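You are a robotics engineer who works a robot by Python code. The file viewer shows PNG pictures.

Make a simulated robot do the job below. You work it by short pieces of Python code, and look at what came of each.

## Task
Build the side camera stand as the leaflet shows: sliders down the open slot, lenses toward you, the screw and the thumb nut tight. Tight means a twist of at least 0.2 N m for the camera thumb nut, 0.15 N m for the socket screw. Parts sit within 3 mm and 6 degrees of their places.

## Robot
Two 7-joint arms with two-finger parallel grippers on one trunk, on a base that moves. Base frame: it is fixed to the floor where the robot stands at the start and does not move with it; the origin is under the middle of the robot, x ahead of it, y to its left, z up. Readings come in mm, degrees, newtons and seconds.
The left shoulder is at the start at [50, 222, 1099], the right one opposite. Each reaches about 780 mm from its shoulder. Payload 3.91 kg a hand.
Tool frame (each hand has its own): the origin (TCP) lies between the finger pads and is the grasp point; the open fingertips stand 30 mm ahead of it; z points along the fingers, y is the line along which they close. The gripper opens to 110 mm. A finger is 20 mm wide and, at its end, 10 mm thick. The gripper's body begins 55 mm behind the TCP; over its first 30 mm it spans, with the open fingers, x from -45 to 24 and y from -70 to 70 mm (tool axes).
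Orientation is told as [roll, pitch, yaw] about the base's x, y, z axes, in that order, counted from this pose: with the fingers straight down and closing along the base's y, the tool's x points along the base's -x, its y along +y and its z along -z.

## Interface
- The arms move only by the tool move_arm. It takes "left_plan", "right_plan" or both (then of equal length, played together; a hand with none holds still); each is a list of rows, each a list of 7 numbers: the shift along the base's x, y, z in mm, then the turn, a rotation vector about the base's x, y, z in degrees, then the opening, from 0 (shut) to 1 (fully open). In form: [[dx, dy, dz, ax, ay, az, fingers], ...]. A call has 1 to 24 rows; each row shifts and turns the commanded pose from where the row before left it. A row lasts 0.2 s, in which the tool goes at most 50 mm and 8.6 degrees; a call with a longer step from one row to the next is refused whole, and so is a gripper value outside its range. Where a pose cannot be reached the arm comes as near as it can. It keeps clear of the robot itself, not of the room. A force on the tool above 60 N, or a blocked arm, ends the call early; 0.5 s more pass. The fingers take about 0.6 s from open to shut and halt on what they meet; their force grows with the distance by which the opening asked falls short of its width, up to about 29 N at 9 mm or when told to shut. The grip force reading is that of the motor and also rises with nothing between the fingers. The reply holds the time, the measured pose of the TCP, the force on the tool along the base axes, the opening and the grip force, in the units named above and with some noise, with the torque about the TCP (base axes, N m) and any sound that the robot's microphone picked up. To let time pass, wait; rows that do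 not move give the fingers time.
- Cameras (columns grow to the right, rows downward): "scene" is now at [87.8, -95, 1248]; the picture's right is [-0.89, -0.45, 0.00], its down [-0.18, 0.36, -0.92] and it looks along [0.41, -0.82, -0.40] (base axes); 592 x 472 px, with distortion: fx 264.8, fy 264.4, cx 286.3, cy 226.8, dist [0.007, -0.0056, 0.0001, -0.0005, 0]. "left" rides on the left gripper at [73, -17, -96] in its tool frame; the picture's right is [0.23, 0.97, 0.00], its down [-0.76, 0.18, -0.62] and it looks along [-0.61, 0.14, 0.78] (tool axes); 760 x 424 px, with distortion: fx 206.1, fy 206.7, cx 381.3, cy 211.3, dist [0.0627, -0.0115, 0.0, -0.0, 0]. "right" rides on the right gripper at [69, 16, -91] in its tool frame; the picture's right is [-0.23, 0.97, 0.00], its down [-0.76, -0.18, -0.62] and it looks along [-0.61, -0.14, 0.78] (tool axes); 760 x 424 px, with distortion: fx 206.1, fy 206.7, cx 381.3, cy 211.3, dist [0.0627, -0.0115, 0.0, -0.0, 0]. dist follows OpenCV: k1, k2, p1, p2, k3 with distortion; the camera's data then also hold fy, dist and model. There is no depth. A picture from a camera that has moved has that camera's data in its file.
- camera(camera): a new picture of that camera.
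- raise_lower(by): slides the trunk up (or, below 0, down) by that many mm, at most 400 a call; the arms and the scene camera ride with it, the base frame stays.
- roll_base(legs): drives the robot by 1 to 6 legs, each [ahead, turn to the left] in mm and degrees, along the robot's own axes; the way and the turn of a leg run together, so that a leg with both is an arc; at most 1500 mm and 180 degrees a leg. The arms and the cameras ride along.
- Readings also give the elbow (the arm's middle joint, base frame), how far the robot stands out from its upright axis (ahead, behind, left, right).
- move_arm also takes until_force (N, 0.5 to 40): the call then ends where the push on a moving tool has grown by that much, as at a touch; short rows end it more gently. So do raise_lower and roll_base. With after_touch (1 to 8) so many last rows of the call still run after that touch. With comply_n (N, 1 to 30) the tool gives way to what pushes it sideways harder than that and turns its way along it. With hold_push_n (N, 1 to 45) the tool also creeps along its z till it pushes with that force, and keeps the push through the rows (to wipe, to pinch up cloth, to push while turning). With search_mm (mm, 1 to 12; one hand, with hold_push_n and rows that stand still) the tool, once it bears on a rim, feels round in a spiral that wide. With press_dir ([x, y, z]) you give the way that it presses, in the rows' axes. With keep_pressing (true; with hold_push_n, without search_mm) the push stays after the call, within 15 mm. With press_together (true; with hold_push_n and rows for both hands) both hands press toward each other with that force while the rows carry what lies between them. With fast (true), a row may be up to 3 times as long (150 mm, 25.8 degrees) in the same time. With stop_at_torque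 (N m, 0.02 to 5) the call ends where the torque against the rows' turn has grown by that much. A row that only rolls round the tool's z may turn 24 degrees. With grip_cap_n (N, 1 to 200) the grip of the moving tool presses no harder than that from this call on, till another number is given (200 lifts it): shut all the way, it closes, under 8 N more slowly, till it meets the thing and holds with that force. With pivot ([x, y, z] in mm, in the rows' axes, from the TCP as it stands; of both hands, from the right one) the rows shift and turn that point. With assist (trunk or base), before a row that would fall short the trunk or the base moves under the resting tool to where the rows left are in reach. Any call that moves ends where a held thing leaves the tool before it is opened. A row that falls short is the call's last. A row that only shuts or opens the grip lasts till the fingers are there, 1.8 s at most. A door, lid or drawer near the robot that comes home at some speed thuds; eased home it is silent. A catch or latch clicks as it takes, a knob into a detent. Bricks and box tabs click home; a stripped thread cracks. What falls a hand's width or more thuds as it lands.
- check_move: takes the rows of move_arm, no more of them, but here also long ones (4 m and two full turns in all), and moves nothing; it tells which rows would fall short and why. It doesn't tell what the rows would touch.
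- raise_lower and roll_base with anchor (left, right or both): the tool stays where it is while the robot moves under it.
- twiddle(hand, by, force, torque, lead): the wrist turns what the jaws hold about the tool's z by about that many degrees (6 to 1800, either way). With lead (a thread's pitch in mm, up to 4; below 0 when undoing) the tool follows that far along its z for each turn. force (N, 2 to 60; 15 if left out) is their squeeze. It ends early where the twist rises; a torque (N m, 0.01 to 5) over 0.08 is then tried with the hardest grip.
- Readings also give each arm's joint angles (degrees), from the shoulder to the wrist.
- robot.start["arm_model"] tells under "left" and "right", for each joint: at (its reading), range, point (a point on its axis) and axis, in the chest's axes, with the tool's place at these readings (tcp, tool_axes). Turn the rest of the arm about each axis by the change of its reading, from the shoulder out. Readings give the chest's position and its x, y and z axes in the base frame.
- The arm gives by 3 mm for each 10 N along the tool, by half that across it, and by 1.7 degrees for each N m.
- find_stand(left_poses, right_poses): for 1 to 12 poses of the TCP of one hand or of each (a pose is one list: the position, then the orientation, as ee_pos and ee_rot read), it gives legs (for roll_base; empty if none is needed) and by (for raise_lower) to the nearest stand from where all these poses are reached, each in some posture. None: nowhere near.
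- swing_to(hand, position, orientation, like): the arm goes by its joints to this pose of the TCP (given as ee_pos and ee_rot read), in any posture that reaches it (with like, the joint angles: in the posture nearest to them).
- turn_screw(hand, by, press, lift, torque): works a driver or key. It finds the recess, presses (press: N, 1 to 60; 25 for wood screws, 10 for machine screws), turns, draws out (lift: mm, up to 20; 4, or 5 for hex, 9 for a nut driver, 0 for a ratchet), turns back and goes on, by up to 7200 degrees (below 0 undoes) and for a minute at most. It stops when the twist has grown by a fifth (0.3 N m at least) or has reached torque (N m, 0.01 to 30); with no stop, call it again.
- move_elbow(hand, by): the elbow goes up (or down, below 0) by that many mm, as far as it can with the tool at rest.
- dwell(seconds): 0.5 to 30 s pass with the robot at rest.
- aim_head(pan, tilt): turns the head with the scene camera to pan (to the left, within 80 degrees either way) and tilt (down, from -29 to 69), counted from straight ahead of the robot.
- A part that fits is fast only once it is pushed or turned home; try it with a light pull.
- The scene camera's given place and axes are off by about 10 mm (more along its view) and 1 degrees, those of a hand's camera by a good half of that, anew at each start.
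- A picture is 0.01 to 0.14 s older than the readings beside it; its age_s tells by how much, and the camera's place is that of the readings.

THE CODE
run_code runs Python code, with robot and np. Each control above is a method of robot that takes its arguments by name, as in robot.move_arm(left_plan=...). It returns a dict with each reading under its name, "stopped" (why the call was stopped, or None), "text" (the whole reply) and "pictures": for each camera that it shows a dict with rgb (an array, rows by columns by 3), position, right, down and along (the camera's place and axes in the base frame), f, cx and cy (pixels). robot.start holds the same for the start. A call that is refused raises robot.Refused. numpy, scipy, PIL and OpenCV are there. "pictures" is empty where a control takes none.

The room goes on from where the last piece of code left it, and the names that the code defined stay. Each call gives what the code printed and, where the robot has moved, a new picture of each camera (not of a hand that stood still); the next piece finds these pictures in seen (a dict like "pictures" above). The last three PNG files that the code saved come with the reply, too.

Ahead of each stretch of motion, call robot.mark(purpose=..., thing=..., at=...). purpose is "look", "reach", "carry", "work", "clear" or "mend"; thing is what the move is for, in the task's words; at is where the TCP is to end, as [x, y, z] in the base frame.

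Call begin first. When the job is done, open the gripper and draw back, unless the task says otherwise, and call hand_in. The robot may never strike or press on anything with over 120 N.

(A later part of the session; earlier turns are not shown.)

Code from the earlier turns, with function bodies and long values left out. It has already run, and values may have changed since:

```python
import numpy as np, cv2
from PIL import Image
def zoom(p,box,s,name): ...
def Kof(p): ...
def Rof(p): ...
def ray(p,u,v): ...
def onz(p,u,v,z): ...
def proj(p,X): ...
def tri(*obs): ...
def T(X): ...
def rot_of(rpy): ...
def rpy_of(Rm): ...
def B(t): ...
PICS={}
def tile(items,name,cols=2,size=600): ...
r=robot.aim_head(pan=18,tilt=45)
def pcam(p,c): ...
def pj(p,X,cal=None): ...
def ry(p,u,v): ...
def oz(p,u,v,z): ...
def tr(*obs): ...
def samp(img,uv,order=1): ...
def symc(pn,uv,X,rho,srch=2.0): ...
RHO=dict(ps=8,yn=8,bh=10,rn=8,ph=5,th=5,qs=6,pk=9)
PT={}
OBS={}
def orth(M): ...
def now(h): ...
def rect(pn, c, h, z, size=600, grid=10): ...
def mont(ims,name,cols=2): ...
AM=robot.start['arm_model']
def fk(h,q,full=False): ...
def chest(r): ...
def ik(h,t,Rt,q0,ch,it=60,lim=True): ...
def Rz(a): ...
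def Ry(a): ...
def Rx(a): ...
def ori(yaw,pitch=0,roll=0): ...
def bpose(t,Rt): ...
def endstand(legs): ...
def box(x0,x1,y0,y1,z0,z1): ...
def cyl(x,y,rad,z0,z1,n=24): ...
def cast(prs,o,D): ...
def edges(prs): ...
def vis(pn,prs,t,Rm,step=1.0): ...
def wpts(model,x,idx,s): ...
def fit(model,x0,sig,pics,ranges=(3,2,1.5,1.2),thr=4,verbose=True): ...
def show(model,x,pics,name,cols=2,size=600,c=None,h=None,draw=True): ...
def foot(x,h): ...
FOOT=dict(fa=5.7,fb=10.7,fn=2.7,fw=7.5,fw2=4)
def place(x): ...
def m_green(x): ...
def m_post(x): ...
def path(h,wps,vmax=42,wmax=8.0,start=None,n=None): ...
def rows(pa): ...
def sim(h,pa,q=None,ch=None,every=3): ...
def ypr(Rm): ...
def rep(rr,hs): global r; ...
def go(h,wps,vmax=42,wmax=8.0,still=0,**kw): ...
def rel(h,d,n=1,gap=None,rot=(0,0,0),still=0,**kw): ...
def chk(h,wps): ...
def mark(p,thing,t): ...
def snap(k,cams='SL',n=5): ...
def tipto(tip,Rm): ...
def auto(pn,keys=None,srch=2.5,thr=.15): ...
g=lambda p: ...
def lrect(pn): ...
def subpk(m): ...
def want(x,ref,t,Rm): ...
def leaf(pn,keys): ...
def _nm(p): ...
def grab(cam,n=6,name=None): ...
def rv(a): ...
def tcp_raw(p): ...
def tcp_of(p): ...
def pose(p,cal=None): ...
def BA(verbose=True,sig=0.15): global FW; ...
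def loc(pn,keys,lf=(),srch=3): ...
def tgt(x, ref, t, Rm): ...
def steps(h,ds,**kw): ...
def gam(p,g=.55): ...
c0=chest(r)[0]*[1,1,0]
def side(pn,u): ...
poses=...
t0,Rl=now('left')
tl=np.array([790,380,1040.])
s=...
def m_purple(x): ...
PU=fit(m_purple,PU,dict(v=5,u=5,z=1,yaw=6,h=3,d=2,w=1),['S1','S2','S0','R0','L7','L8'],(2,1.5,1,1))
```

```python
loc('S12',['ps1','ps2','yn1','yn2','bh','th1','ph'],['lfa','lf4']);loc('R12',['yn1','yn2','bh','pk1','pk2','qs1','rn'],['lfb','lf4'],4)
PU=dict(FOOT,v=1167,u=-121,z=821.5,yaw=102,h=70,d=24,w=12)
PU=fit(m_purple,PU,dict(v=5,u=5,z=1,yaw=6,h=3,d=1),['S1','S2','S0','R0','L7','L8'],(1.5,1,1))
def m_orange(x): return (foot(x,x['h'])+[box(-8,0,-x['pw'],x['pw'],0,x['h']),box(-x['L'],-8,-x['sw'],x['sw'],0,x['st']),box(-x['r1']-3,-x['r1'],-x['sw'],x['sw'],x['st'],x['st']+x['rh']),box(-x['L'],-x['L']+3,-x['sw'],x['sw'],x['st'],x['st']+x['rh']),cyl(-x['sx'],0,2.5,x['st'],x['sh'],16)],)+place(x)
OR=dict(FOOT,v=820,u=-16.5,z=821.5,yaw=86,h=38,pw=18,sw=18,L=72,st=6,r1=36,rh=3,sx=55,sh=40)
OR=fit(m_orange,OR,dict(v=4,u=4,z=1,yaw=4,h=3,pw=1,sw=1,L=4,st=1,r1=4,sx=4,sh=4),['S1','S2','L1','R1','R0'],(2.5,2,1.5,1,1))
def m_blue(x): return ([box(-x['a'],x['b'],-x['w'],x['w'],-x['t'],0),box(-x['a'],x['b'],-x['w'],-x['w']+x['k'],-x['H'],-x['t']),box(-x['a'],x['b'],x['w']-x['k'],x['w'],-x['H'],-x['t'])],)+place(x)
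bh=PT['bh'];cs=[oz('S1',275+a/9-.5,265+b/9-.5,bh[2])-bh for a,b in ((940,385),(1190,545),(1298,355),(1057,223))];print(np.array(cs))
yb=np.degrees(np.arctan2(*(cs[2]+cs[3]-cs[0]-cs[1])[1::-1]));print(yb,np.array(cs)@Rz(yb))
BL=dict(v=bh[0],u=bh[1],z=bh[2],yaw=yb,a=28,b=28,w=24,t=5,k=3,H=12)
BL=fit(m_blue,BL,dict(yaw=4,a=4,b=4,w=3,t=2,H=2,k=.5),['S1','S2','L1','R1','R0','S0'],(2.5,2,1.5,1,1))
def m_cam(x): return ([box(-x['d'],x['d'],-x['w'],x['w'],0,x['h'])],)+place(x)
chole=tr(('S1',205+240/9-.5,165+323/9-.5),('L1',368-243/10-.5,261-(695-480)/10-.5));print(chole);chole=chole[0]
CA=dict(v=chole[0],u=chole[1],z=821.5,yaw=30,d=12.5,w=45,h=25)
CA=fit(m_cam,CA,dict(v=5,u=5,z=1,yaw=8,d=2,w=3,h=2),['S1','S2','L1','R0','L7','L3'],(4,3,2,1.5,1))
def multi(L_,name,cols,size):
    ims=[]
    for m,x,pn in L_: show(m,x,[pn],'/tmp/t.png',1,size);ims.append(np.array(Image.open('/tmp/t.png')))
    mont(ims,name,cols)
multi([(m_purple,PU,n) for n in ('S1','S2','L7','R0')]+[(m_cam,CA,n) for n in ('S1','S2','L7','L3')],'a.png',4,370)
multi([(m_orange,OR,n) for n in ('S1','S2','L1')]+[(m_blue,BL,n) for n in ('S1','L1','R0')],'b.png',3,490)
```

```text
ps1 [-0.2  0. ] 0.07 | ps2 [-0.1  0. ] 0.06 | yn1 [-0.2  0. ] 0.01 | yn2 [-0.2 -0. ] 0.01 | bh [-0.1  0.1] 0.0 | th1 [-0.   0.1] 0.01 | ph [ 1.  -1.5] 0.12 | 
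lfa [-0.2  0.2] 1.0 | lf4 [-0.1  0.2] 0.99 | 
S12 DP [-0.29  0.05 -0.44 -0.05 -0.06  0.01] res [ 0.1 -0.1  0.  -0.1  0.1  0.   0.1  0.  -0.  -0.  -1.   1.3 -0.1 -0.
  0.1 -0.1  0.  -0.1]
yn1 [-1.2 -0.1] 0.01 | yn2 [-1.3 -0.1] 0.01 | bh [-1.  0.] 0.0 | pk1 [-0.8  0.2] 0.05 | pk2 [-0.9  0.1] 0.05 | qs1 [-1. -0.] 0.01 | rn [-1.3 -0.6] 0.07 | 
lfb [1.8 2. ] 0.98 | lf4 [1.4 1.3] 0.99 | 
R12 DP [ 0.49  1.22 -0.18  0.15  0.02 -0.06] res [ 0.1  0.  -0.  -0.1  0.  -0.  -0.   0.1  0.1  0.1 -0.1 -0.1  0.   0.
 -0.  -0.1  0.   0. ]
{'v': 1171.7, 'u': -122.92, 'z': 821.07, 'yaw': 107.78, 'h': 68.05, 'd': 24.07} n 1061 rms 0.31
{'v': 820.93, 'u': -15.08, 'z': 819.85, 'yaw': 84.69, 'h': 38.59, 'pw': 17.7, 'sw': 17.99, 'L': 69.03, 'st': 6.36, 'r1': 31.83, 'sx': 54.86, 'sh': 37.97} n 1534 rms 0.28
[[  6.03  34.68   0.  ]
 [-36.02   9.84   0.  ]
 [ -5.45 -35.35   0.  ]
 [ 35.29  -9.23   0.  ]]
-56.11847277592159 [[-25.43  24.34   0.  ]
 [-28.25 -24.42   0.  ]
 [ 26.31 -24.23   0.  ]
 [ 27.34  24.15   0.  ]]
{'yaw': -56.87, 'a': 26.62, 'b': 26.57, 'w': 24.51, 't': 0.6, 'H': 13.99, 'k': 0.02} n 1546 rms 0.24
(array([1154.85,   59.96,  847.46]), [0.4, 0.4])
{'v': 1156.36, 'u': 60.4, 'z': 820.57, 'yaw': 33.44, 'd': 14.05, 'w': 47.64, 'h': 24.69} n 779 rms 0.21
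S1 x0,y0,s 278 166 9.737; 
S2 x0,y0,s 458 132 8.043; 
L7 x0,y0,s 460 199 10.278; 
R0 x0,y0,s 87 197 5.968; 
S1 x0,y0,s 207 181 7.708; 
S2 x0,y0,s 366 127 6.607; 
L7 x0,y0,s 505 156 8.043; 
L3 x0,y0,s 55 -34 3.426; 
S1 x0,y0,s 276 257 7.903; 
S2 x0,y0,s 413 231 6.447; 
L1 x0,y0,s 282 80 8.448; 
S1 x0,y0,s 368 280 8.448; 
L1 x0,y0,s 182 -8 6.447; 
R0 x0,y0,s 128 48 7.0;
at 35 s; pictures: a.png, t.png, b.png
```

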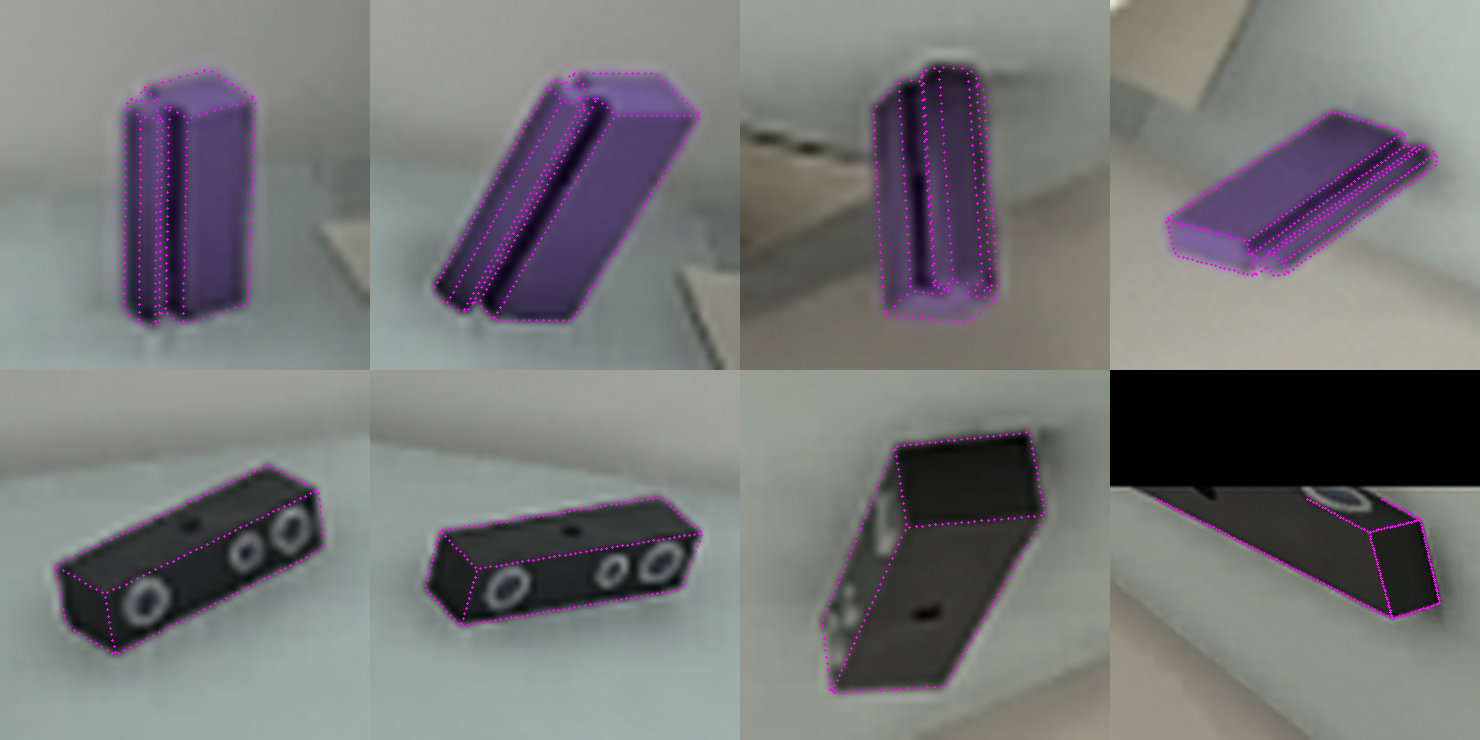

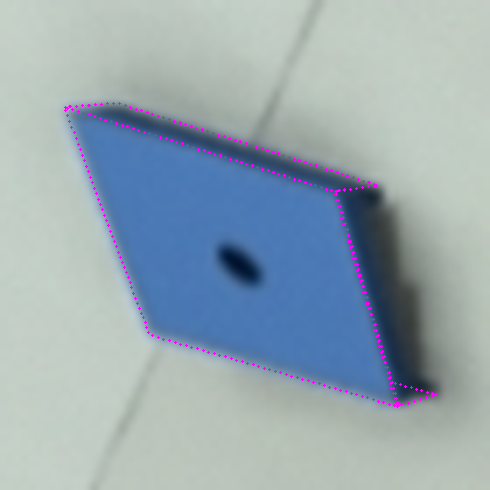

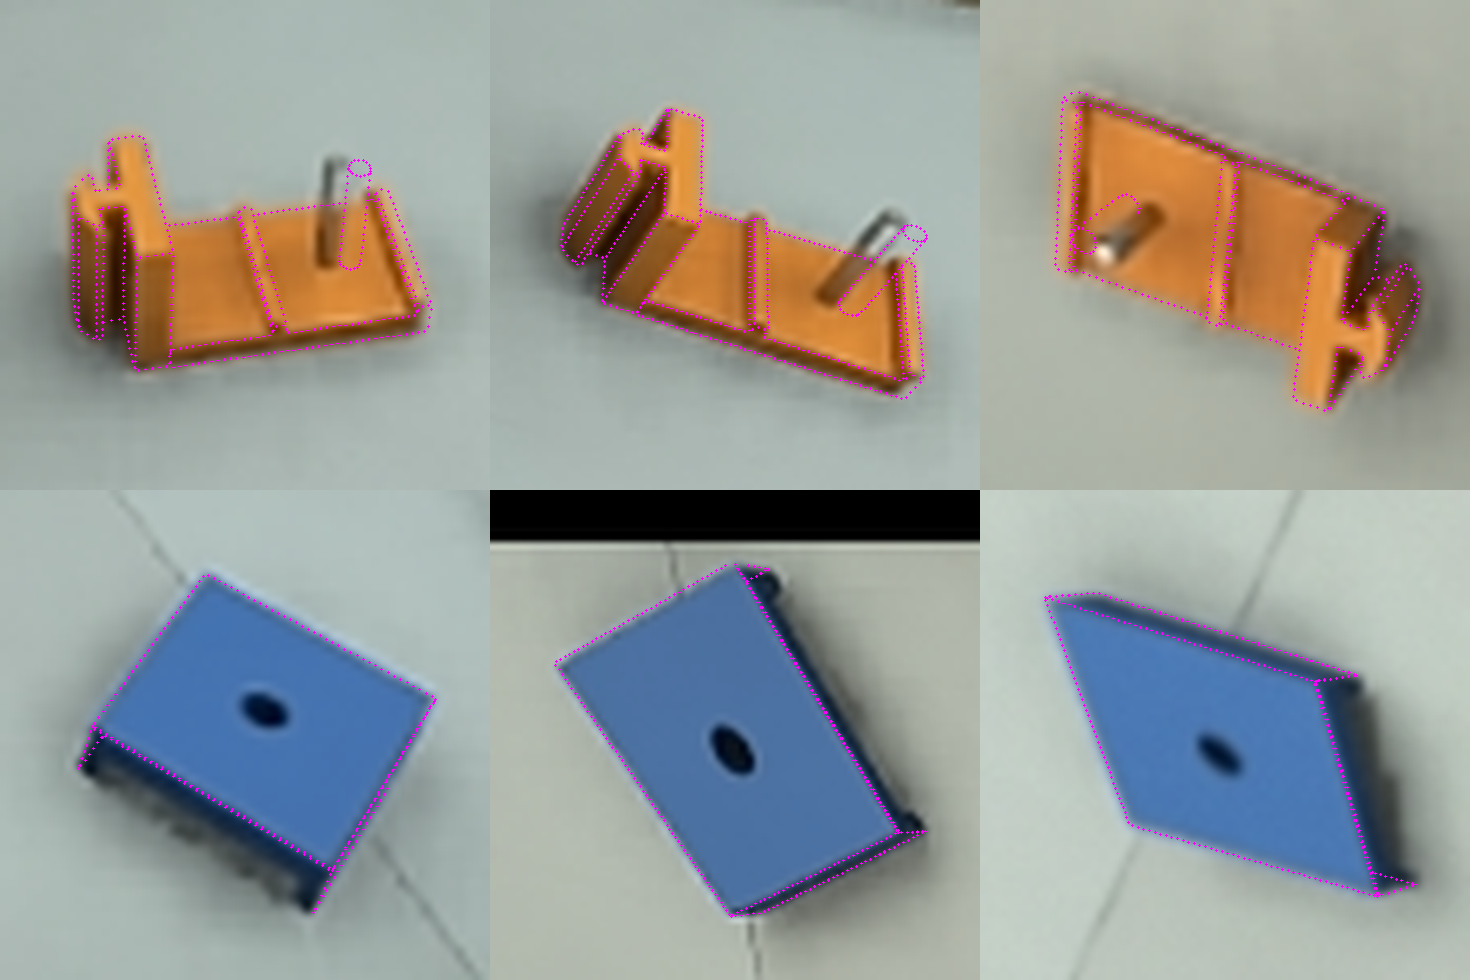

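```python
def multi(L_,name,cols,size,**kw):
    ims=[]
    for m,x,pn in L_: show(m,x,[pn],'/tmp/t.bmp',1,size,**kw);ims.append(np.array(Image.open('/tmp/t.bmp')))
    mont(ims,name,cols)
def seq(h,ch,start,q,wps):
    for nm,w in wps:
        pa=path(h,w,start=start);worst=0
        for t,Rm in zip(pa[0],pa[1].as_matrix()):
            q,e,el=ik(h,t,Rm,q,ch,25);worst=max(worst,e)
        start=(t,Rm);print('  ',nm,q.round(0),'err %.0f/%.0f'%(e,worst),'el',el.round(0))
    return q
SEQ=[('pu pre',[([1135,-10,1000],ori(-72,-7))]),('pu',[([1176,-136,906],ori(-72,-7))]),
('pu over',[([1130,0,1000],ori(-72,-7)),([980,60,1080],ori(30,-7)),([800,240,1115],ori(180,-7))]),('pu down',[([800,240,990],)]),
('or',[([800,240,1070],),([780,60,1000],ori(130)),([820,-30,855],ori(85))]),('or over',[([800,0,1000],),([800,240,1065],ori(0))]),
('bl',[([780,0,1000],),([741,-186,853],ori(-57))]),('bl over',[([780,0,1050],),([839,240,1060],ori(0))]),
('screw',[([990,0,880],ori(0))]),('screw over',[([839,240,1085],ori(90))]),('cam',[([1156,60,860],ori(-57+180))]),('cam over',[([768,240,1050],ori(90))])]
cc=chest(r);t0,Rr=now('right')
for v,u,hd,z in ((468,105,30,1099),(468,105,30,1180),(468,60,33,1160)):
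    ch2=(np.array([v,u,z]),Rz(hd));print(v,u,hd,z,'hand',ch2[0]+ch2[1]@cc[1].T@(t0-cc[0]))
    seq('right',ch2,(ch2[0]+ch2[1]@cc[1].T@(t0-cc[0]),Rz(hd)@Rr),r['right_joint angles'],SEQ)
```

```text
468 105 30 1099 hand [ 895.66  -80.95 1168.41]
   pu pre [-49. 140.  27.  64. 126. -79. 105.] err 0/0 el [ 879. -125. 1238.]
   pu [-62. 133.  19.  49. 132. -69.  85.] err 0/0 el [ 895. -152. 1179.]
   pu over [-50. 147.  81. 101. 131. -88. -76.] err 45/45 el [ 893.  -74. 1223.]
   pu down [-66. 147.  94. 112. 108. -90. -67.] err 23/96 el [ 902.  -69. 1201.]
   or [-58.  90.  42. 144.  79. -81.   0.] err 9/98 el [ 789. -310. 1095.]
   or over [-53. 147.  79. 110. 121. -83. 110.] err 42/42 el [ 901.  -70. 1206.]
   bl [ -59.   24.   67.  144.   71. -109.   80.] err 29/52 el [ 499. -295.  958.]
   bl over [-58. 147.  80. 106. 118. -86. 102.] err 23/58 el [ 901.  -69. 1205.]
   screw [-53. 114.  39. 109.  99. -70.  65.] err 0/47 el [ 855. -237. 1165.]
   screw over [-53. 147.  78. 102. 122. -88.  12.] err 35/35 el [ 899.  -71. 1211.]
   cam [-66. 147.  24.  60. 140. -57. -91.] err 21/36 el [ 907.  -77. 1186.]
   cam over [-65. 147.  92. 115. 114. -88.  30.] err 50/50 el [ 873.  -86. 1259.]
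468 105 30 1180 hand [ 895.66  -80.95 1249.41]
   pu pre [-57. 140.  25.  67. 126. -68. 107.] err 0/0 el [ 893. -121. 1292.]
   pu [-66. 140.  -2.  55. 155. -50.  79.] err 16/16 el [ 905. -124. 1253.]
   pu over [-66. 147.  87. 111. 119. -86. -70.] err 92/92 el [ 900.  -71. 1290.]
   pu down [-66. 147.  65. 118. 109. -63. -73.] err 36/94 el [ 904.  -69. 1278.]
   or [-57. 107.  16. 139.  61. -56.  14.] err 0/97 el [ 840. -263. 1214.]
   or over [-66. 147.  80. 118. 109. -80. 115.] err 103/103 el [ 901.  -70. 1287.]
   bl [-58.  13.  48. 144.  46. -98.  73.] err 0/103 el [ 461. -252. 1016.]
   bl over [-66. 147.  76. 111. 108. -79. 106.] err 21/58 el [ 903.  -69. 1282.]
   screw [-58. 125.  23. 105. 101. -48.  65.] err 0/21 el [ 881. -189. 1259.]
   screw over [-66. 147.  81. 110. 111. -85.  18.] err 98/98 el [ 900.  -70. 1288.]
   cam [-66. 147.  15.  70. 143. -40. -91.] err 59/98 el [ 908.  -80. 1265.]
   cam over [-66. 147.  79. 124. 108. -75.  30.] err 108/108 el [ 901.  -70. 1287.]
468 60 33 1160 hand [ 904.8  -103.31 1229.41]
   pu pre [-55. 140.  26.  67. 125. -71. 112.] err 0/0 el [ 901. -142. 1280.]
   pu [-66. 141.   0.  53. 154. -56.  83.] err 1/1 el [ 917. -137. 1236.]
   pu over [-66. 147. 103. 106. 111. -95. -65.] err 42/96 el [ 909.  -92. 1266.]
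   pu down [-66. 147.  68. 114. 111. -64. -72.] err 49/102 el [ 912.  -91. 1259.]
   or [-58. 115.  20. 141.  65. -55.  24.] err 0/99 el [ 879. -255. 1216.]
   or over [-66. 147.  82. 113. 110. -80. 115.] err 110/110 el [ 909.  -92. 1268.]
   bl [-61.  21.  46. 144.  53. -98.  85.] err 30/110 el [ 503. -326. 1015.]
   bl over [-66. 147.  94. 106. 101. -91. 110.] err 37/102 el [ 911.  -91. 1262.]
   screw [-57. 126.  27. 106. 101. -52.  71.] err 0/107 el [ 895. -210. 1244.]
   screw over [-66. 147.  98. 105. 103. -95.  21.] err 39/101 el [ 910.  -91. 1264.]
   cam [-66. 147.  18.  68. 141. -44. -86.] err 50/50 el [ 917. -101. 1246.]
   cam over [-66. 147.  81. 119. 109. -76.  30.] err 116/116 el [ 909.  -92. 1268.]
at 35 s; pictures: none, as the robot has not moved
```

```python
def sols(h,t,Rm,ch,n=40,seed=0):
    rg=np.array(AM[h]['range']);rs=np.random.RandomState(seed);out=[]
    for i in range(n):
        q,e,el=ik(h,t,Rm,rs.uniform(rg[:,0],rg[:,1]),ch,80)
        if e<1:out.append(np.r_[q,el])
    return np.array(sorted(out,key=lambda a:a[0])).round(0)
ch2=(np.array([468,105,1099.]),Rz(30))
print(sols('right',[1176,-136,906],ori(-72,-7),ch2,60))
print(sols('right',[800,240,1115],ori(180,-7),ch2,40))
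print(sols('right',[741,-186,853],ori(-57),ch2,40))
```

```text
[[ -66.  128.   34.   49.  -62.   74.  -91.  894. -170. 1162.]
 [ -66.  128.   34.   49.  118.  -74.   89.  894. -170. 1162.]
 [ -66.  128.   34.   49.  119.  -74.   89.  894. -169. 1162.]
 [ -64.  130.   26.   49.  125.  -71.   87.  894. -161. 1171.]
 [ -61.  134.   15.   49.  -44.   68.  -96.  896. -146. 1183.]
 [ -61.  147.  -13.   49.  -11.   62. -108.  901.  -95. 1201.]
 [ -61.  145.   -9.   49.  164.  -62.   74.  900. -103. 1200.]
 [ -61.  145.   -9.   49.  164.  -62.   74.  900. -103. 1200.]
 [ -61.  143.   -6.   49.  -20.   63. -105.  900. -109. 1199.]
 [  59.   41.   -4.   49.   18. -111.   74.  896. -129. 1001.]
 [  59.   42.   -5.   49. -161.  111. -105.  896. -131. 1002.]
 [  62.   48.  -22.   49. -144.  107.  -99.  894. -157. 1019.]
 [  62.   28.   24.   49.  164.  111. -120.  901.  -73.  994.]
 [  63.   51.  -29.   49. -137.  106.  -96.  893. -165. 1026.]
 [  64.   25.   32.   49.  153.  109. -124.  903.  -55.  999.]
 [  65.   53.  -36.   49. -131.  104.  -94.  892. -172. 1035.]
 [  69.   19.   45.   49.  -44. -105.   50.  906.  -29. 1012.]
 [  69.   19.   46.   49.  136.  105. -130.  906.  -28. 1012.]
 [  72.   17.   53.   49.  -53. -102.   47.  907.  -15. 1023.]
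 [  72.   17.   53.   49.  -53. -102.   47.  907.  -15. 1024.]
 [  73.   57.  -55.   49.   63.  -99.   89.  891. -185. 1058.]
 [  76.   14.   63.   49.  -64.  -98.   44.  908.   -2. 1040.]
 [  79.   13.   70.   49.  108.   95. -137.  909.    5. 1053.]
 [  84.   12.   79.   49.  -82.  -90.   42.  910.   12. 1072.]
 [  85.   11.   82.   49.  -85.  -89.   42.  910.   14. 1079.]
 [  85.   11.   82.   49.   95.   89. -138.  910.   13. 1079.]
 [  88.   11.   86.   49.  -90.  -86.   42.  910.   15. 1088.]
 [  93.   11.   97.   49. -102.  -81.   42.  911.   14. 1111.]
 [  93.   60.  -98.   49.  -93.   88.  -88.  891. -192. 1106.]
 [ 100.   13.  111.   49. -118.  -74.   45.  910.    5. 1142.]
 [ 105.   15.  122.   49.   49.   70. -132.  909.   -7. 1161.]
 [ 111.   55. -136.   49.  111.  -77.   90.  893. -177. 1151.]
 [ 111.   54. -138.   49.  -68.   76.  -90.  893. -176. 1152.]
 [ 112.   54. -138.   49.  113.  -76.   90.  893. -176. 1153.]
 [ 112.   54. -140.   49.  -66.   76.  -90.  893. -175. 1155.]
 [ 112.   54. -141.   49.  -65.   75.  -90.  893. -174. 1156.]
 [ 113.   53. -143.   49.  116.  -75.   89.  893. -172. 1159.]
 [ 114.   52. -147.   49.  -61.   74.  -91.  894. -168. 1163.]]
[[ 101.   20.  -64.   97.  113. -115.  -63.  906.    2. 1164.]
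 [ 101.   20.  -64.   97.  113. -115.  -63.  906.    2. 1164.]
 [ 102.   21.  -64.   97.  -66.  114.  117.  906.    0. 1166.]
 [ 103.   21.  -66.   97.  115. -113.  -64.  905.   -4. 1173.]
 [ 109.   23.  -74.   97.  -61.  108.  113.  900.  -17. 1197.]
 [ 126.   25.  -95.   97.  -50.   95.  104.  872.  -41. 1261.]
 [ 145.   19. -119.   97.  -32.   82.   89.  812.  -47. 1329.]]
[]
at 35 s; pictures: none, as the robot has not moved
```

```python
for v,u,hd,z in ((465,105,28,1190),(465,115,28,1220),(455,125,30,1190)):
    ch2=(np.array([v,u,z]),Rz(hd));print(v,u,hd,z)
    seq('right',ch2,(np.array([1135,-10,1010.]),ori(-72,-7)),[105,50,-130,64,110,-75,105],SEQ)
    seq('left',ch2,(np.array([740,540,1140.]),ori(-60,-15)),r['left_joint angles'],[('nut',[([940,300,853],ori(-70))]),('stud',[([940,330,1100],),([769,240,1050],)])])
```

```text
465 105 28 1190
   pu pre [ 108.   46. -125.   63.  105.  -79.  112.] err 0/0 el [ 895. -149. 1246.]
   pu [  87.   50. -112.   39.  101.  -73.   88.] err 0/0 el [ 895. -164. 1171.]
   pu over [104.  25. -85. 105. 112. -95. -70.] err 0/0 el [ 901.  -35. 1262.]
   pu down [ 93.  25. -96. 109.  98. -82. -69.] err 0/0 el [ 910.  -34. 1204.]
   or [  82.   79. -120.  136.   60.  -66.    7.] err 0/16 el [ 812. -290. 1170.]
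   or over [109.  24. -97. 111. 106. -84. 113.] err 0/16 el [ 896.  -31. 1278.]
   bl [  96.  137. -136.  142.   53.  -70.   99.] err 0/44 el [ 533. -353. 1155.]
   bl over [ 108.   26. -100.  106.  106.  -84.  106.] err 0/52 el [ 898.  -42. 1274.]
   screw [  87.   66. -109.  102.   84.  -69.   65.] err 0/0 el [ 860. -235. 1176.]
   screw over [104.  26. -90. 104. 104. -93.  17.] err 0/0 el [ 903.  -41. 1256.]
   cam [ 77.  30. -94.  31.  93. -74. -93.] err 0/0 el [ 905.  -60. 1126.]
   cam over [ 98.  21. -88. 115.  99. -91.  32.] err 0/0 el [ 904.  -14. 1230.]
   nut [  79.   -8. -106.   45.   92.  -72.  -43.] err 0/0 el [ 686.  405. 1130.]
   stud [103.  12. -92. 108. 102. -87.  -3.] err 0/0 el [ 639.  498. 1253.]
465 115 28 1220
   pu pre [ 105.   47. -126.   63.  104.  -76.  111.] err 0/0 el [ 896. -143. 1264.]
   pu [  82.   49. -111.   34.  103.  -70.   85.] err 0/0 el [ 896. -146. 1183.]
   pu over [101.  27. -86. 109. 109. -92. -69.] err 0/0 el [ 906.  -35. 1275.]
   pu down [ 90.  27. -98. 111.  94. -80. -69.] err 0/0 el [ 911.  -33. 1216.]
   or [  75.   79. -118.  133.   55.  -62.    7.] err 0/14 el [ 811. -279. 1191.]
   or over [102.  26. -96. 114. 100. -85. 115.] err 0/16 el [ 905.  -28. 1275.]
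   bl [  88.  128. -139.  137.   49.  -57.  106.] err 0/38 el [ 576. -354. 1211.]
   bl over [101.  28. -96. 109.  98. -86. 108.] err 0/49 el [ 907.  -40. 1268.]
   screw [  80.   66. -106.   99.   81.  -66.   64.] err 0/0 el [ 857. -227. 1190.]
   screw over [ 99.  28. -90. 108.  99. -92.  18.] err 0/0 el [ 908.  -40. 1262.]
   cam [ 73.  27. -92.  25.  93. -72. -98.] err 0/0 el [ 900.  -40. 1138.]
   cam over [ 92.  23. -88. 118.  93. -92.  33.] err 0/0 el [ 908.  -12. 1231.]
   nut [  75.  -11. -106.   39.   90.  -70.  -45.] err 0/0 el [ 685.  396. 1140.]
   stud [ 98.  10. -94. 108.  97. -85.  -1.] err 0/0 el [ 649.  502. 1261.]
455 125 30 1190
   pu pre [ 109.   51. -126.   63.  104.  -80.  109.] err 0/0 el [ 887. -137. 1244.]
   pu [  85.   52. -111.   34.  102.  -73.   83.] err 0/0 el [ 891. -139. 1167.]
   pu over [105.  32. -85. 109. 113. -95. -70.] err 0/0 el [ 899.  -35. 1260.]
   pu down [ 93.  32. -96. 114.  98. -82. -70.] err 0/0 el [ 907.  -35. 1204.]
   or [  84.   87. -123.  136.   60.  -65.    1.] err 0/21 el [ 783. -284. 1176.]
   or over [109.  31. -98. 115. 106. -85. 113.] err 0/18 el [ 895.  -32. 1274.]
   bl [  92.  140. -131.  139.   57.  -66.   94.] err 0/39 el [ 523. -327. 1169.]
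   bl over [ 97.  33. -87. 110.  98. -95. 107.] err 0/46 el [ 906.  -40. 1223.]
   screw [ 78.  72. -98. 102.  82. -71.  61.] err 0/0 el [ 841. -229. 1164.]
   screw over [100.  33. -86. 109. 101. -97.  17.] err 0/0 el [ 904.  -39. 1238.]
   cam [ 76.  35. -92.  32.  92. -75. -95.] err 0/0 el [ 901.  -51. 1125.]
   cam over [ 97.  28. -86. 120.  98. -93.  32.] err 0/0 el [ 905.  -14. 1222.]
   nut [  77.  -18. -105.   32.   93.  -74.  -49.] err 0/0 el [ 675.  383. 1123.]
   stud [101.   6. -91. 102. 101. -88.  -4.] err 0/0 el [ 636.  496. 1248.]
at 35 s; pictures: none, as the robot has not moved
```

```python
mark('reach','purple spacer slider',[1176,-136,906])
rep(robot.raise_lower(by=85),[])
rep(robot.roll_base(legs=[[55,0],[50,28]]),['left','right'])
rep(robot.aim_head(pan=-35,tilt=45),[])
print(chest(r))
snap(13,'SLR')
```

```text
STOPPED stopped in leg 2: the robot was blocked (the scanner: something stands in the base's way); the commanded pose is now the measured one
{'stops so far': 1, 'stopped in leg 2': "the robot was blocked (the scanner: something stands in the base's way); the commanded pose is now the measured one"}
left t=43.2 [ 756.31  522.39 1125.25] [-68.71 -15.17  -0.31] F [-0.05 -0.09 -0.2 ] M [-0.02 -0.01 -0.05] gap 48.8 0.0 q [ 118.   62. -104.   98.  117.  -91.  -54.] el [ 460.  620. 1256.] chest z 1185.9
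right t=43.2 [ 848.11 -138.03 1251.58] [21.31  0.03 -0.05] F [-0.3   0.94 -0.4 ] M [ 0.    0.   -0.01] gap 110.1 0.1 q [  14.  119.   19.  108.  130. -109.   27.] el [ 660. -326. 1336.] chest z 1185.9
{'stops so far': 1}
(array([ 453.35,  109.13, 1185.9 ]), array([[ 0.93, -0.36,  0.  ],
       [ 0.36,  0.93,  0.  ],
       [ 0.  ,  0.  ,  1.  ]]))
at 45 s; pictures: scene, right, left
```

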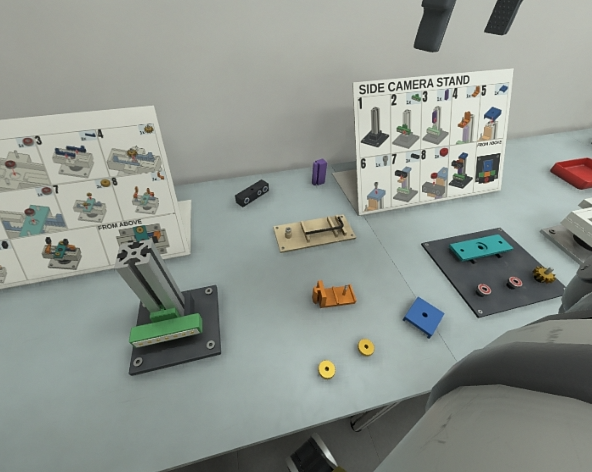

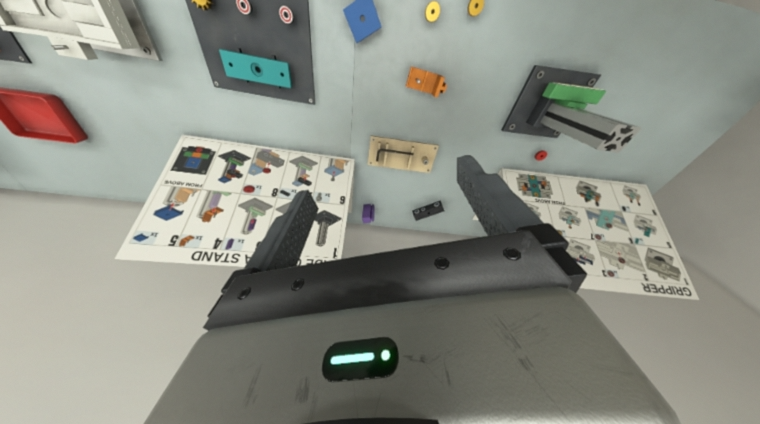

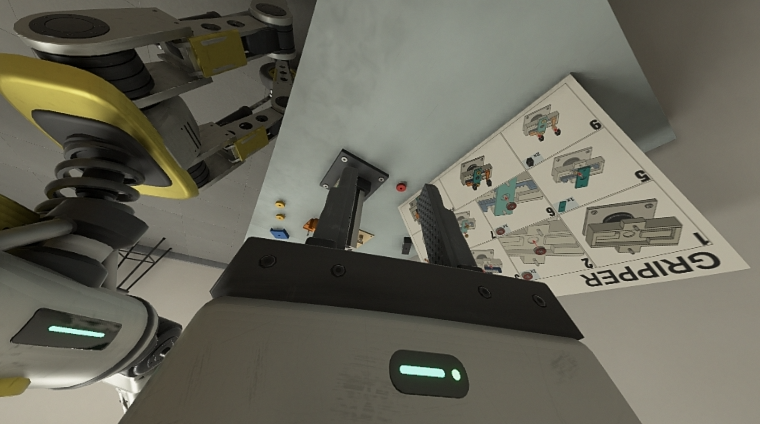

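```python
rep(robot.roll_base(legs=[[-12,11.5]]),['left','right'])
print(chest(r),r['robot x, y, heading'])
snap(14,'SLR')
```

```text
{'stops so far': 1}
left t=46.3 [ 655.29  570.25 1124.84] [-57.2  -15.33  -0.22] F [-0.18  0.09 -0.2 ] M [-0.01  0.    0.03] gap 48.8 0.2 q [ 118.   62. -103.   98.  117.  -91.  -53.] el [ 345.  610. 1254.] chest z 1185.7
right t=46.3 [ 877.35  -58.13 1251.1 ] [32.83  0.08  0.03] F [ 0.39 -0.77 -0.1 ] M [ 0.03 -0.01  0.02] gap 110.1 0.1 q [  14.  119.   19.  108.  130. -109.   27.] el [ 728. -284. 1334.] chest z 1185.7
(array([ 442.67,  103.5 , 1185.7 ]), array([[ 0.84, -0.54, -0.  ],
       [ 0.54,  0.84,  0.  ],
       [ 0.  , -0.  ,  1.  ]])) [293.8, -345.0, -29.6]
at 46 s; pictures: scene, right, left
```

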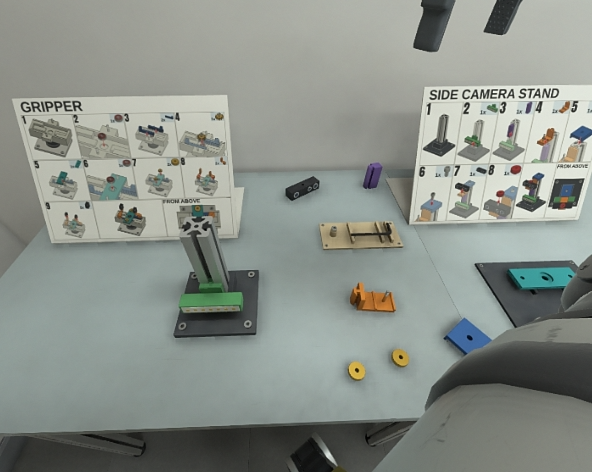

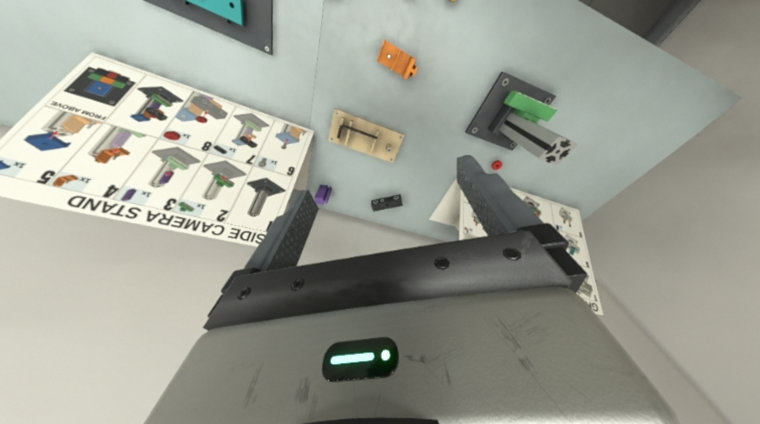

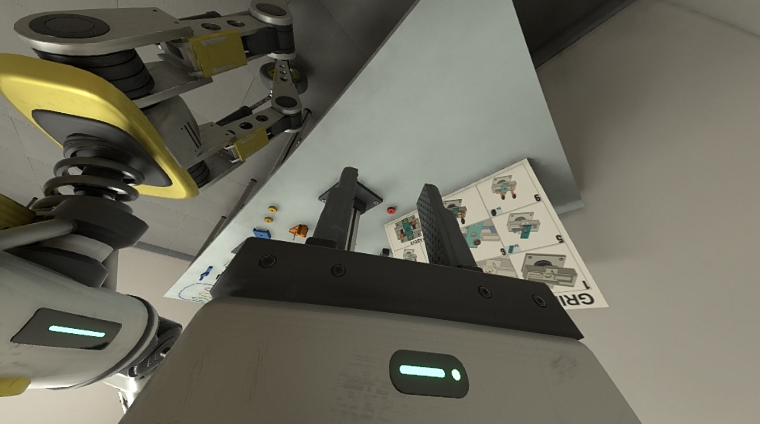

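```python
OBS.pop(('ph','S12'),None)
PT['th2']=PT['th1']+[62,0,0];PT['th4']=PT['th3']+[62,0,0];PT['qs2']=oz('R14',268,48,825.5);PT['ch']=chole.copy();RHO['ch']=7
PT['sc']=tr(('S1',205+532/9-.5,165+606/9-.5),('L1',329,189),('S14',333.5,228))[0];RHO['sc']=5;print(PT['sc'])
auto('S13',['ps1','ps2','ps3','yn1','yn2','bh','ph','th1','th2','th3','th4','qs1','pk1','pk2','sc','ch']);leaf('S13',['lfa','lf4','lf8'])
auto('S14',['ps1','ps2','ps3','yn1','yn2','bh','ph','th1','th2','th3','th4','sc','ch']);leaf('S14',['lfa','lf4','lf8','lf1','lf9'])
auto('R13',['ps2','ps3','yn1','bh','ph','rn','th1','th2','th3','th4','qs2','pk1','sc','ch']);leaf('R13',['lfa','lf1','lf9'])
auto('R14',['ps2','ps3','ph','rn','th1','th2','th3','th4','qs2','sc','ch'])
auto('L1',['th2','qs2','sc','ch']);auto('S1',['th4','sc','ch']);auto('L7',['ch']);auto('L3',['ch'])
BA()
B0=oz('S14',409.5,224,821.5);B2=tr(('S1',322,100),('S0',343,149.5),('L1',192.5,315),('S14',424.5,86),('S13',353,82))[0];print(B0,B2)
f2=(B2-B0)/np.linalg.norm(B2-B0)
def l2(pn,s=3):
    a,b=np.meshgrid(np.arange(0,425,1/s),np.arange(300,0,-1/s));X=B0+a[...,None]*np.array([0,-1,0])+b[...,None]*f2
    uv=pj(pn,X.reshape(-1,3)).reshape(*a.shape,2).astype(np.float32);return cv2.remap(PICS[pn]['rgb'],uv[...,0],uv[...,1],cv2.INTER_LANCZOS4)
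Image.fromarray(l2('R14')).save('a.png')
cc=chest(r);Rq=ori(-72,-7);tq=np.array([1145,-50,975.])
q1,e,el=ik('right',tq,Rq,[105,50,-125,60,105,-78,105],cc);print(q1,e,el)
q0=np.array(r['right_joint angles'])
for s in np.linspace(0,1,9):
    P_,Rm,ps,ax=fk('right',q0+(q1-q0)*s,True);W=lambda p:(cc[1]@p+cc[0]).round(0)
    print(W(P_),ypr(cc[1]@Rm).round(0),'el',W(ps[3]),'wr',W(ps[5]),'cam',W(P_+Rm@[80,20,-105]))
print(ik('right',[1176,-136,906],Rq,q1,cc))
```

```text
[978.68   5.01 857.03]
ps1 [ 0.3 -0.1] 0.07 | ps2 [ 0.2 -0.1] 0.05 | ps3 [ 0.2 -0. ] 0.06 | yn1 [ 0.2 -0.1] 0.01 | yn2 [ 0.3 -0.1] 0.01 | bh [ 0.2 -0. ] 0.0 | ph [0.4 0. ] 0.01 | th1 [0.8 1.9] 0.14 | th2 [ 0.2 -0.5] 0.03 | th3 [ 0.2 -0.1] 0.01 | qs1 [ 0.2 -0.1] 0.03 | pk1 [ 0.3 -0.1] 0.1 | pk2 [0.4 0. ] 0.07 | sc [ 0.2 -0.8] 0.04 | ch [0.  0.3] 0.01 | 
lfa [0.8 0. ] 0.99 | lf4 [0.6 0.2] 0.99 | lf8 [ 0.6 -0. ] 0.99 | 
ps1 [ 0.  -0.1] 0.03 | ps2 [ 0.1 -0. ] 0.03 | ps3 [-0.   0.1] 0.04 | yn1 [ 0. -0.] 0.01 | yn2 [0.1 0. ] 0.01 | bh [0.1 0.1] 0.0 | ph [0.1 0. ] 0.0 | th1 [0.1 0. ] 0.02 | th2 [ 0.1 -0.6] 0.05 | th3 [ 0. -0.] 0.04 | th4 [-2.7  1.4] 0.08 | sc [ 0.2 -0.6] 0.11 | ch [-0.3  0.3] 0.05 | 
lfa [ 0.4 -0. ] 0.99 | lf4 [0.3 0.1] 0.99 | lf8 [0.2 0.1] 0.99 | lf1 [0.5 0.2] 0.99 | lf9 [0.6 0.1] 0.99 | 
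ps2 [-2.   0.4] 0.08 | ps3 [-1.7  0. ] 0.06 | yn1 [-1.6  0.9] 0.01 | bh [-1.2  0.5] 0.11 | ph [-2.8  0.1] 0.01 | rn [-2.  -0.1] 0.1 | th2 [-1.4  0.4] 0.08 | th3 [-0.4 -1.9] 0.13 | th4 [-1.   0.4] 0.1 | qs2 [1.  1.7] 0.08 | pk1 [-0.9  0.6] 0.02 | 
lfa [ 6.2 -0.1] 0.96 | lf1 [5.7 1.1] 0.97 | lf9 [6.6 0.4] 0.97 | 
ps2 [-0.6 -0.7] 0.08 | ps3 [-0.5 -0.8] 0.05 | ph [-0.9 -0.8] 0.01 | rn [-0.7 -0.8] 0.08 | th1 [ 0.4 -2.6] 0.12 | th2 [-0.6 -0.3] 0.09 | th3 [-0.2 -0.8] 0.07 | th4 [-0.2 -0.4] 0.08 | qs2 [-1.4  0.3] 0.01 | ch [-0.3 -1.2] 0.07 | 
th2 [-0.3  0.5] 0.02 | qs2 [-1.3  1.1] 0.08 | sc [-1.   1.3] 0.14 | ch [-0.1 -0.3] 0.08 | 
sc [0.7 0.2] 0.08 | ch [-0.2  0.4] 0.05 | 
ch [ 0.6 -0.8] 0.05 | 

{'scene': array([ 0.05,  6.02, 19.17, -0.85, -0.19,  0.08]), 'left': array([ -5.83,  -2.15, -10.35,  -0.28,   0.15,  -0.29]), 'right': array([  0.1 ,  -0.45, -17.05,  -0.06,   0.02,   0.26])} [ 9.23 29.91] {'ph': array([ 838.41,  239.47, 1016.77]), 'ps1': array([777.76, 295.58, 836.21]), 'ps2': array([777.69, 183.93, 836.  ]), 'rn': array([939.69, 298.91, 833.83]), 'bh': array([ 741.  , -186.08,  833.97])}
S1 20 rms 0.06 [0.48 0.4  0.36 0.   0.03 0.01] []
S2 18 rms 0.05 [-0.2  -0.11 -0.01 -0.01 -0.03 -0.  ] []
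S0 11 rms 0.03 [ 0.24  0.17 -0.13  0.01  0.03 -0.03] []
L0 8 rms 0.03 [ 0.61 -0.28  0.06 -0.08 -0.02 -0.05] []
L1 15 rms 0.20 [-0.33 -0.24 -0.24  0.04 -0.02  0.07] [('th1', [0.4, -0.6]), ('qs2', [0.0, 0.7])]
R1 12 rms 0.05 [ 0.38  1.05 -0.19  0.06  0.06 -0.07] []
R0 7 rms 0.07 [-0.76 -0.46  1.62 -0.05  0.01  0.02] []
L3 9 rms 0.04 [-0.7  -0.18  0.05  0.03 -0.04  0.06] []
L4 4 rms 0.03 [-0.55 -2.42 -0.06  0.03  0.04  0.11] []
L7 9 rms 0.05 [-0.73  0.45 -0.17  0.02 -0.01 -0.03] []
L5 2 rms 0.02 [ 0.79 -1.74 -0.94  0.02 -0.   -0.08] []
S7 9 rms 0.04 [-0.07 -0.18 -0.06 -0.01 -0.02 -0.  ] []
L8 5 rms 0.02 [-0.13  0.97 -0.91  0.05  0.02  0.01] []
S8 9 rms 0.03 [-0.1  -0.24 -0.08 -0.   -0.01 -0.  ] []
L9 8 rms 0.04 [ 0.89  1.25 -0.29  0.09 -0.05  0.06] []
L10 7 rms 0.05 [ 0.05  1.09 -0.92  0.   -0.01  0.01] []
S12 8 rms 0.03 [-0.09 -0.21 -0.05  0.   -0.01 -0.  ] []
R12 9 rms 0.06 [ 0.4   0.87 -0.21  0.07  0.08 -0.07] []
S13 18 rms 0.26 [ 0.08  0.08  0.03  0.02 -0.    0.02] [('th1', [-0.5, -1.4])]
S14 18 rms 0.10 [ 0.03 -0.2   0.06  0.03  0.01  0.01] []
R13 14 rms 0.40 [-0.95  0.96  1.59  0.02  0.06  0.02] [('th3', [-0.1, 1.6]), ('qs2', [-1.3, -0.2])]
R14 10 rms 0.26 [-0.93 -0.15  0.4   0.13 -0.22 -0.01] [('th1', [0.0, 0.8])]
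fingers [ 0.56  0.08 -1.39 -0.77 -0.9   0.32  0.02 -0.34  0.27  0.58 -0.3   0.52
 -0.21 -0.9  -0.52  0.1  -0.68 -0.31  0.03 -0.36]
[1018.37 -190.62  821.5 ] [1165.19 -187.46 1084.35]
[ 104.79   54.8  -123.89   56.99  102.38  -78.48  103.73] 0.019934194742485804 [ 884.64 -153.72 1222.32]
[ 879.  -60. 1252.] [33.  0. -0.] el [ 730. -282. 1335.] wr [ 879.  -59. 1442.] cam [ 801.  -86. 1357.]
[ 922.  -93. 1218.] [12.  1. 12.] el [ 733. -305. 1290.] wr [ 932. -129. 1404.] cam [ 845. -111. 1326.]
[ 961. -110. 1166.] [-5.  8. 19.] el [ 746. -312. 1246.] wr [ 979. -175. 1344.] cam [ 894. -121. 1282.]
[ 993. -107. 1105.] [-18.  17.  21.] el [ 767. -306. 1207.] wr [1021. -187. 1275.] cam [ 944. -110. 1229.]
[1020.  -87. 1045.] [-31.  24.  16.] el [ 794. -287. 1180.] wr [1056. -170. 1212.] cam [ 989.  -80. 1175.]
[1042.  -60.  995.] [-44.  25.   7.] el [ 824. -258. 1167.] wr [1084. -133. 1165.] cam [1027.  -37. 1125.]
[1066.  -39.  960.] [-54.  20.  -1.] el [ 851. -224. 1170.] wr [1105.  -90. 1139.] cam [1060.    6. 1086.]
[1099.  -35.  950.] [-63.   8.  -4.] el [ 873. -188. 1190.] wr [1122.  -53. 1138.] cam [1094.   35. 1064.]
[1145.  -50.  975.] [-72.  -7.   0.] el [ 885. -154. 1222.] wr [1138.  -28. 1164.] cam [1136.   44. 1069.]
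(array([  88.11,   52.49, -119.25,   32.34,  108.87,  -72.16,   83.21]), np.float64(0.28689502413077883), array([ 890.98, -139.92, 1169.62]))
at 46 s; pictures: a.png
```

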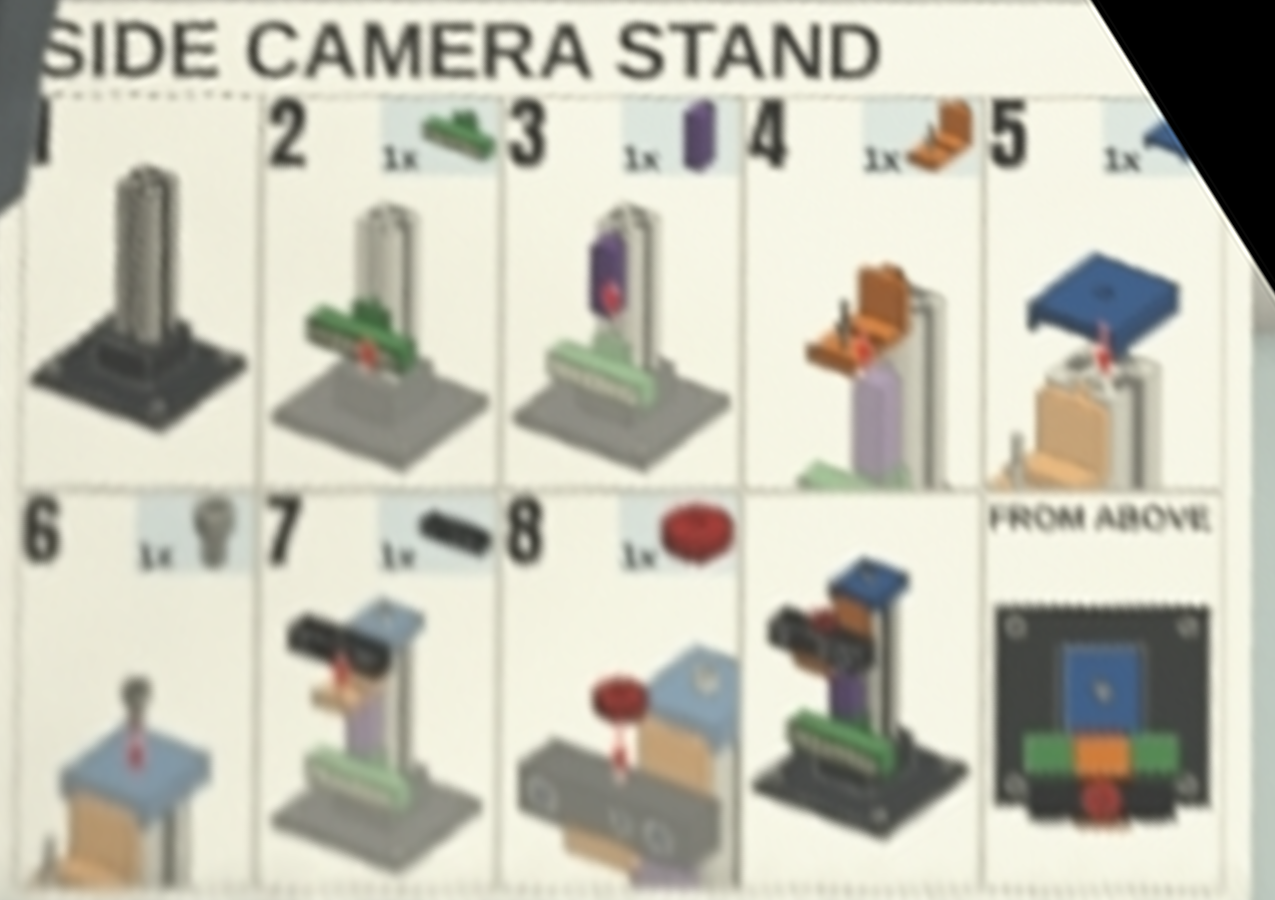

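```python
for k in (('th1','S13'),('th3','R13'),('qs2','R13'),('th1','R14'),('th4','S14'),('qs2','L1')):OBS.pop(k,None)
tq=np.array([1135,-15,1000.]);q1,e,el=ik('right',tq,Rq,q1,cc);print(q1,e)
mark('reach','purple spacer slider',[1176,-136,906])
bp=bpose(tq,Rq)
rep(robot.swing_to(hand='right',position=bp[:3],orientation=bp[3:],like=[float(a) for a in q1]),['right'])
snap(15,'SR')
```

```text
[ 106.99   52.85 -121.42   60.36  101.12  -82.25  108.99] 0.015272130372174415
{'stops so far': 1}
right t=50.7 [1135.01  -15.53 1000.85] [-71.88  -7.16  -0.01] F [-0.17  0.76  0.5 ] M [-0.02  0.   -0.01] gap 110.1 0.1 q [ 104.   54. -116.   60.   97.  -84.  109.] el [ 888. -146. 1222.] chest z 1185.5
at 51 s; pictures: scene, right
```

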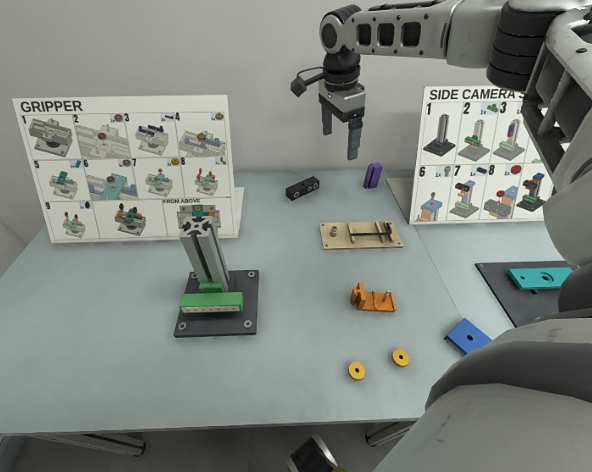

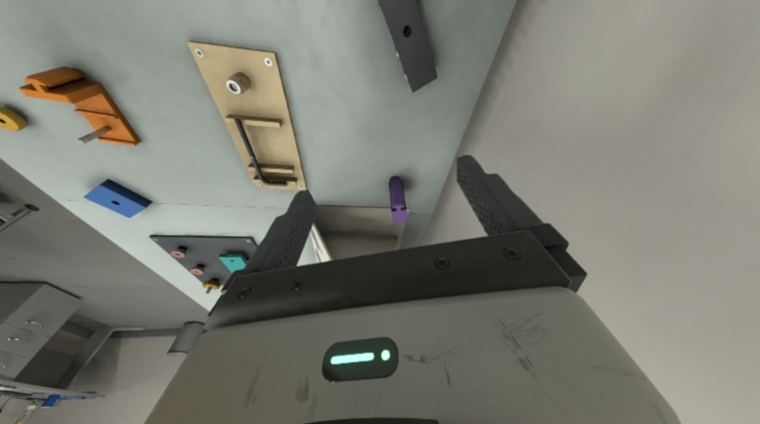

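```python
loc('R15',['th1','th2','ch','sc','bh','yn1','pk1','pk2','th4'],srch=4)
PU=fit(m_purple,PU,dict(v=5,u=5,z=1,yaw=6,h=3,d=1,w=.5),['S1','S14','S13','R15','L7','R14'],(2,1.5,1,1))
show(m_purple,PU,['R15','S14','S13'],'a.png',3,480)
tile([(gam(PICS['R15'],.8),(118,198),40,0),(PICS['R15'],(237,85),22),(PICS['R15'],(80,105),65),(PICS['S13'],(288,232),14),(PICS['R15'],(400,40),55),(PICS['R14'],(390,149),14)],'b.png',3,480)
```

```text
bh [2.8 1.4] 0.01 | pk1 [1.1 0.6] 0.03 | 
R15 DP [0.38 3.4  0.7  0.15 0.13 0.02] res [-0.1 -0.1  0.2  0.1]
{'v': 1173.02, 'u': -124.33, 'z': 820.05, 'yaw': 104.16, 'h': 68.39, 'd': 23.5, 'w': 11.14} n 972 rms 0.28
R15 x0,y0,s 366 167 7.742; S14 x0,y0,s 353 156 12.632; S13 x0,y0,s 300 152 12.632;
at 51 s; pictures: a.png, b.png
```

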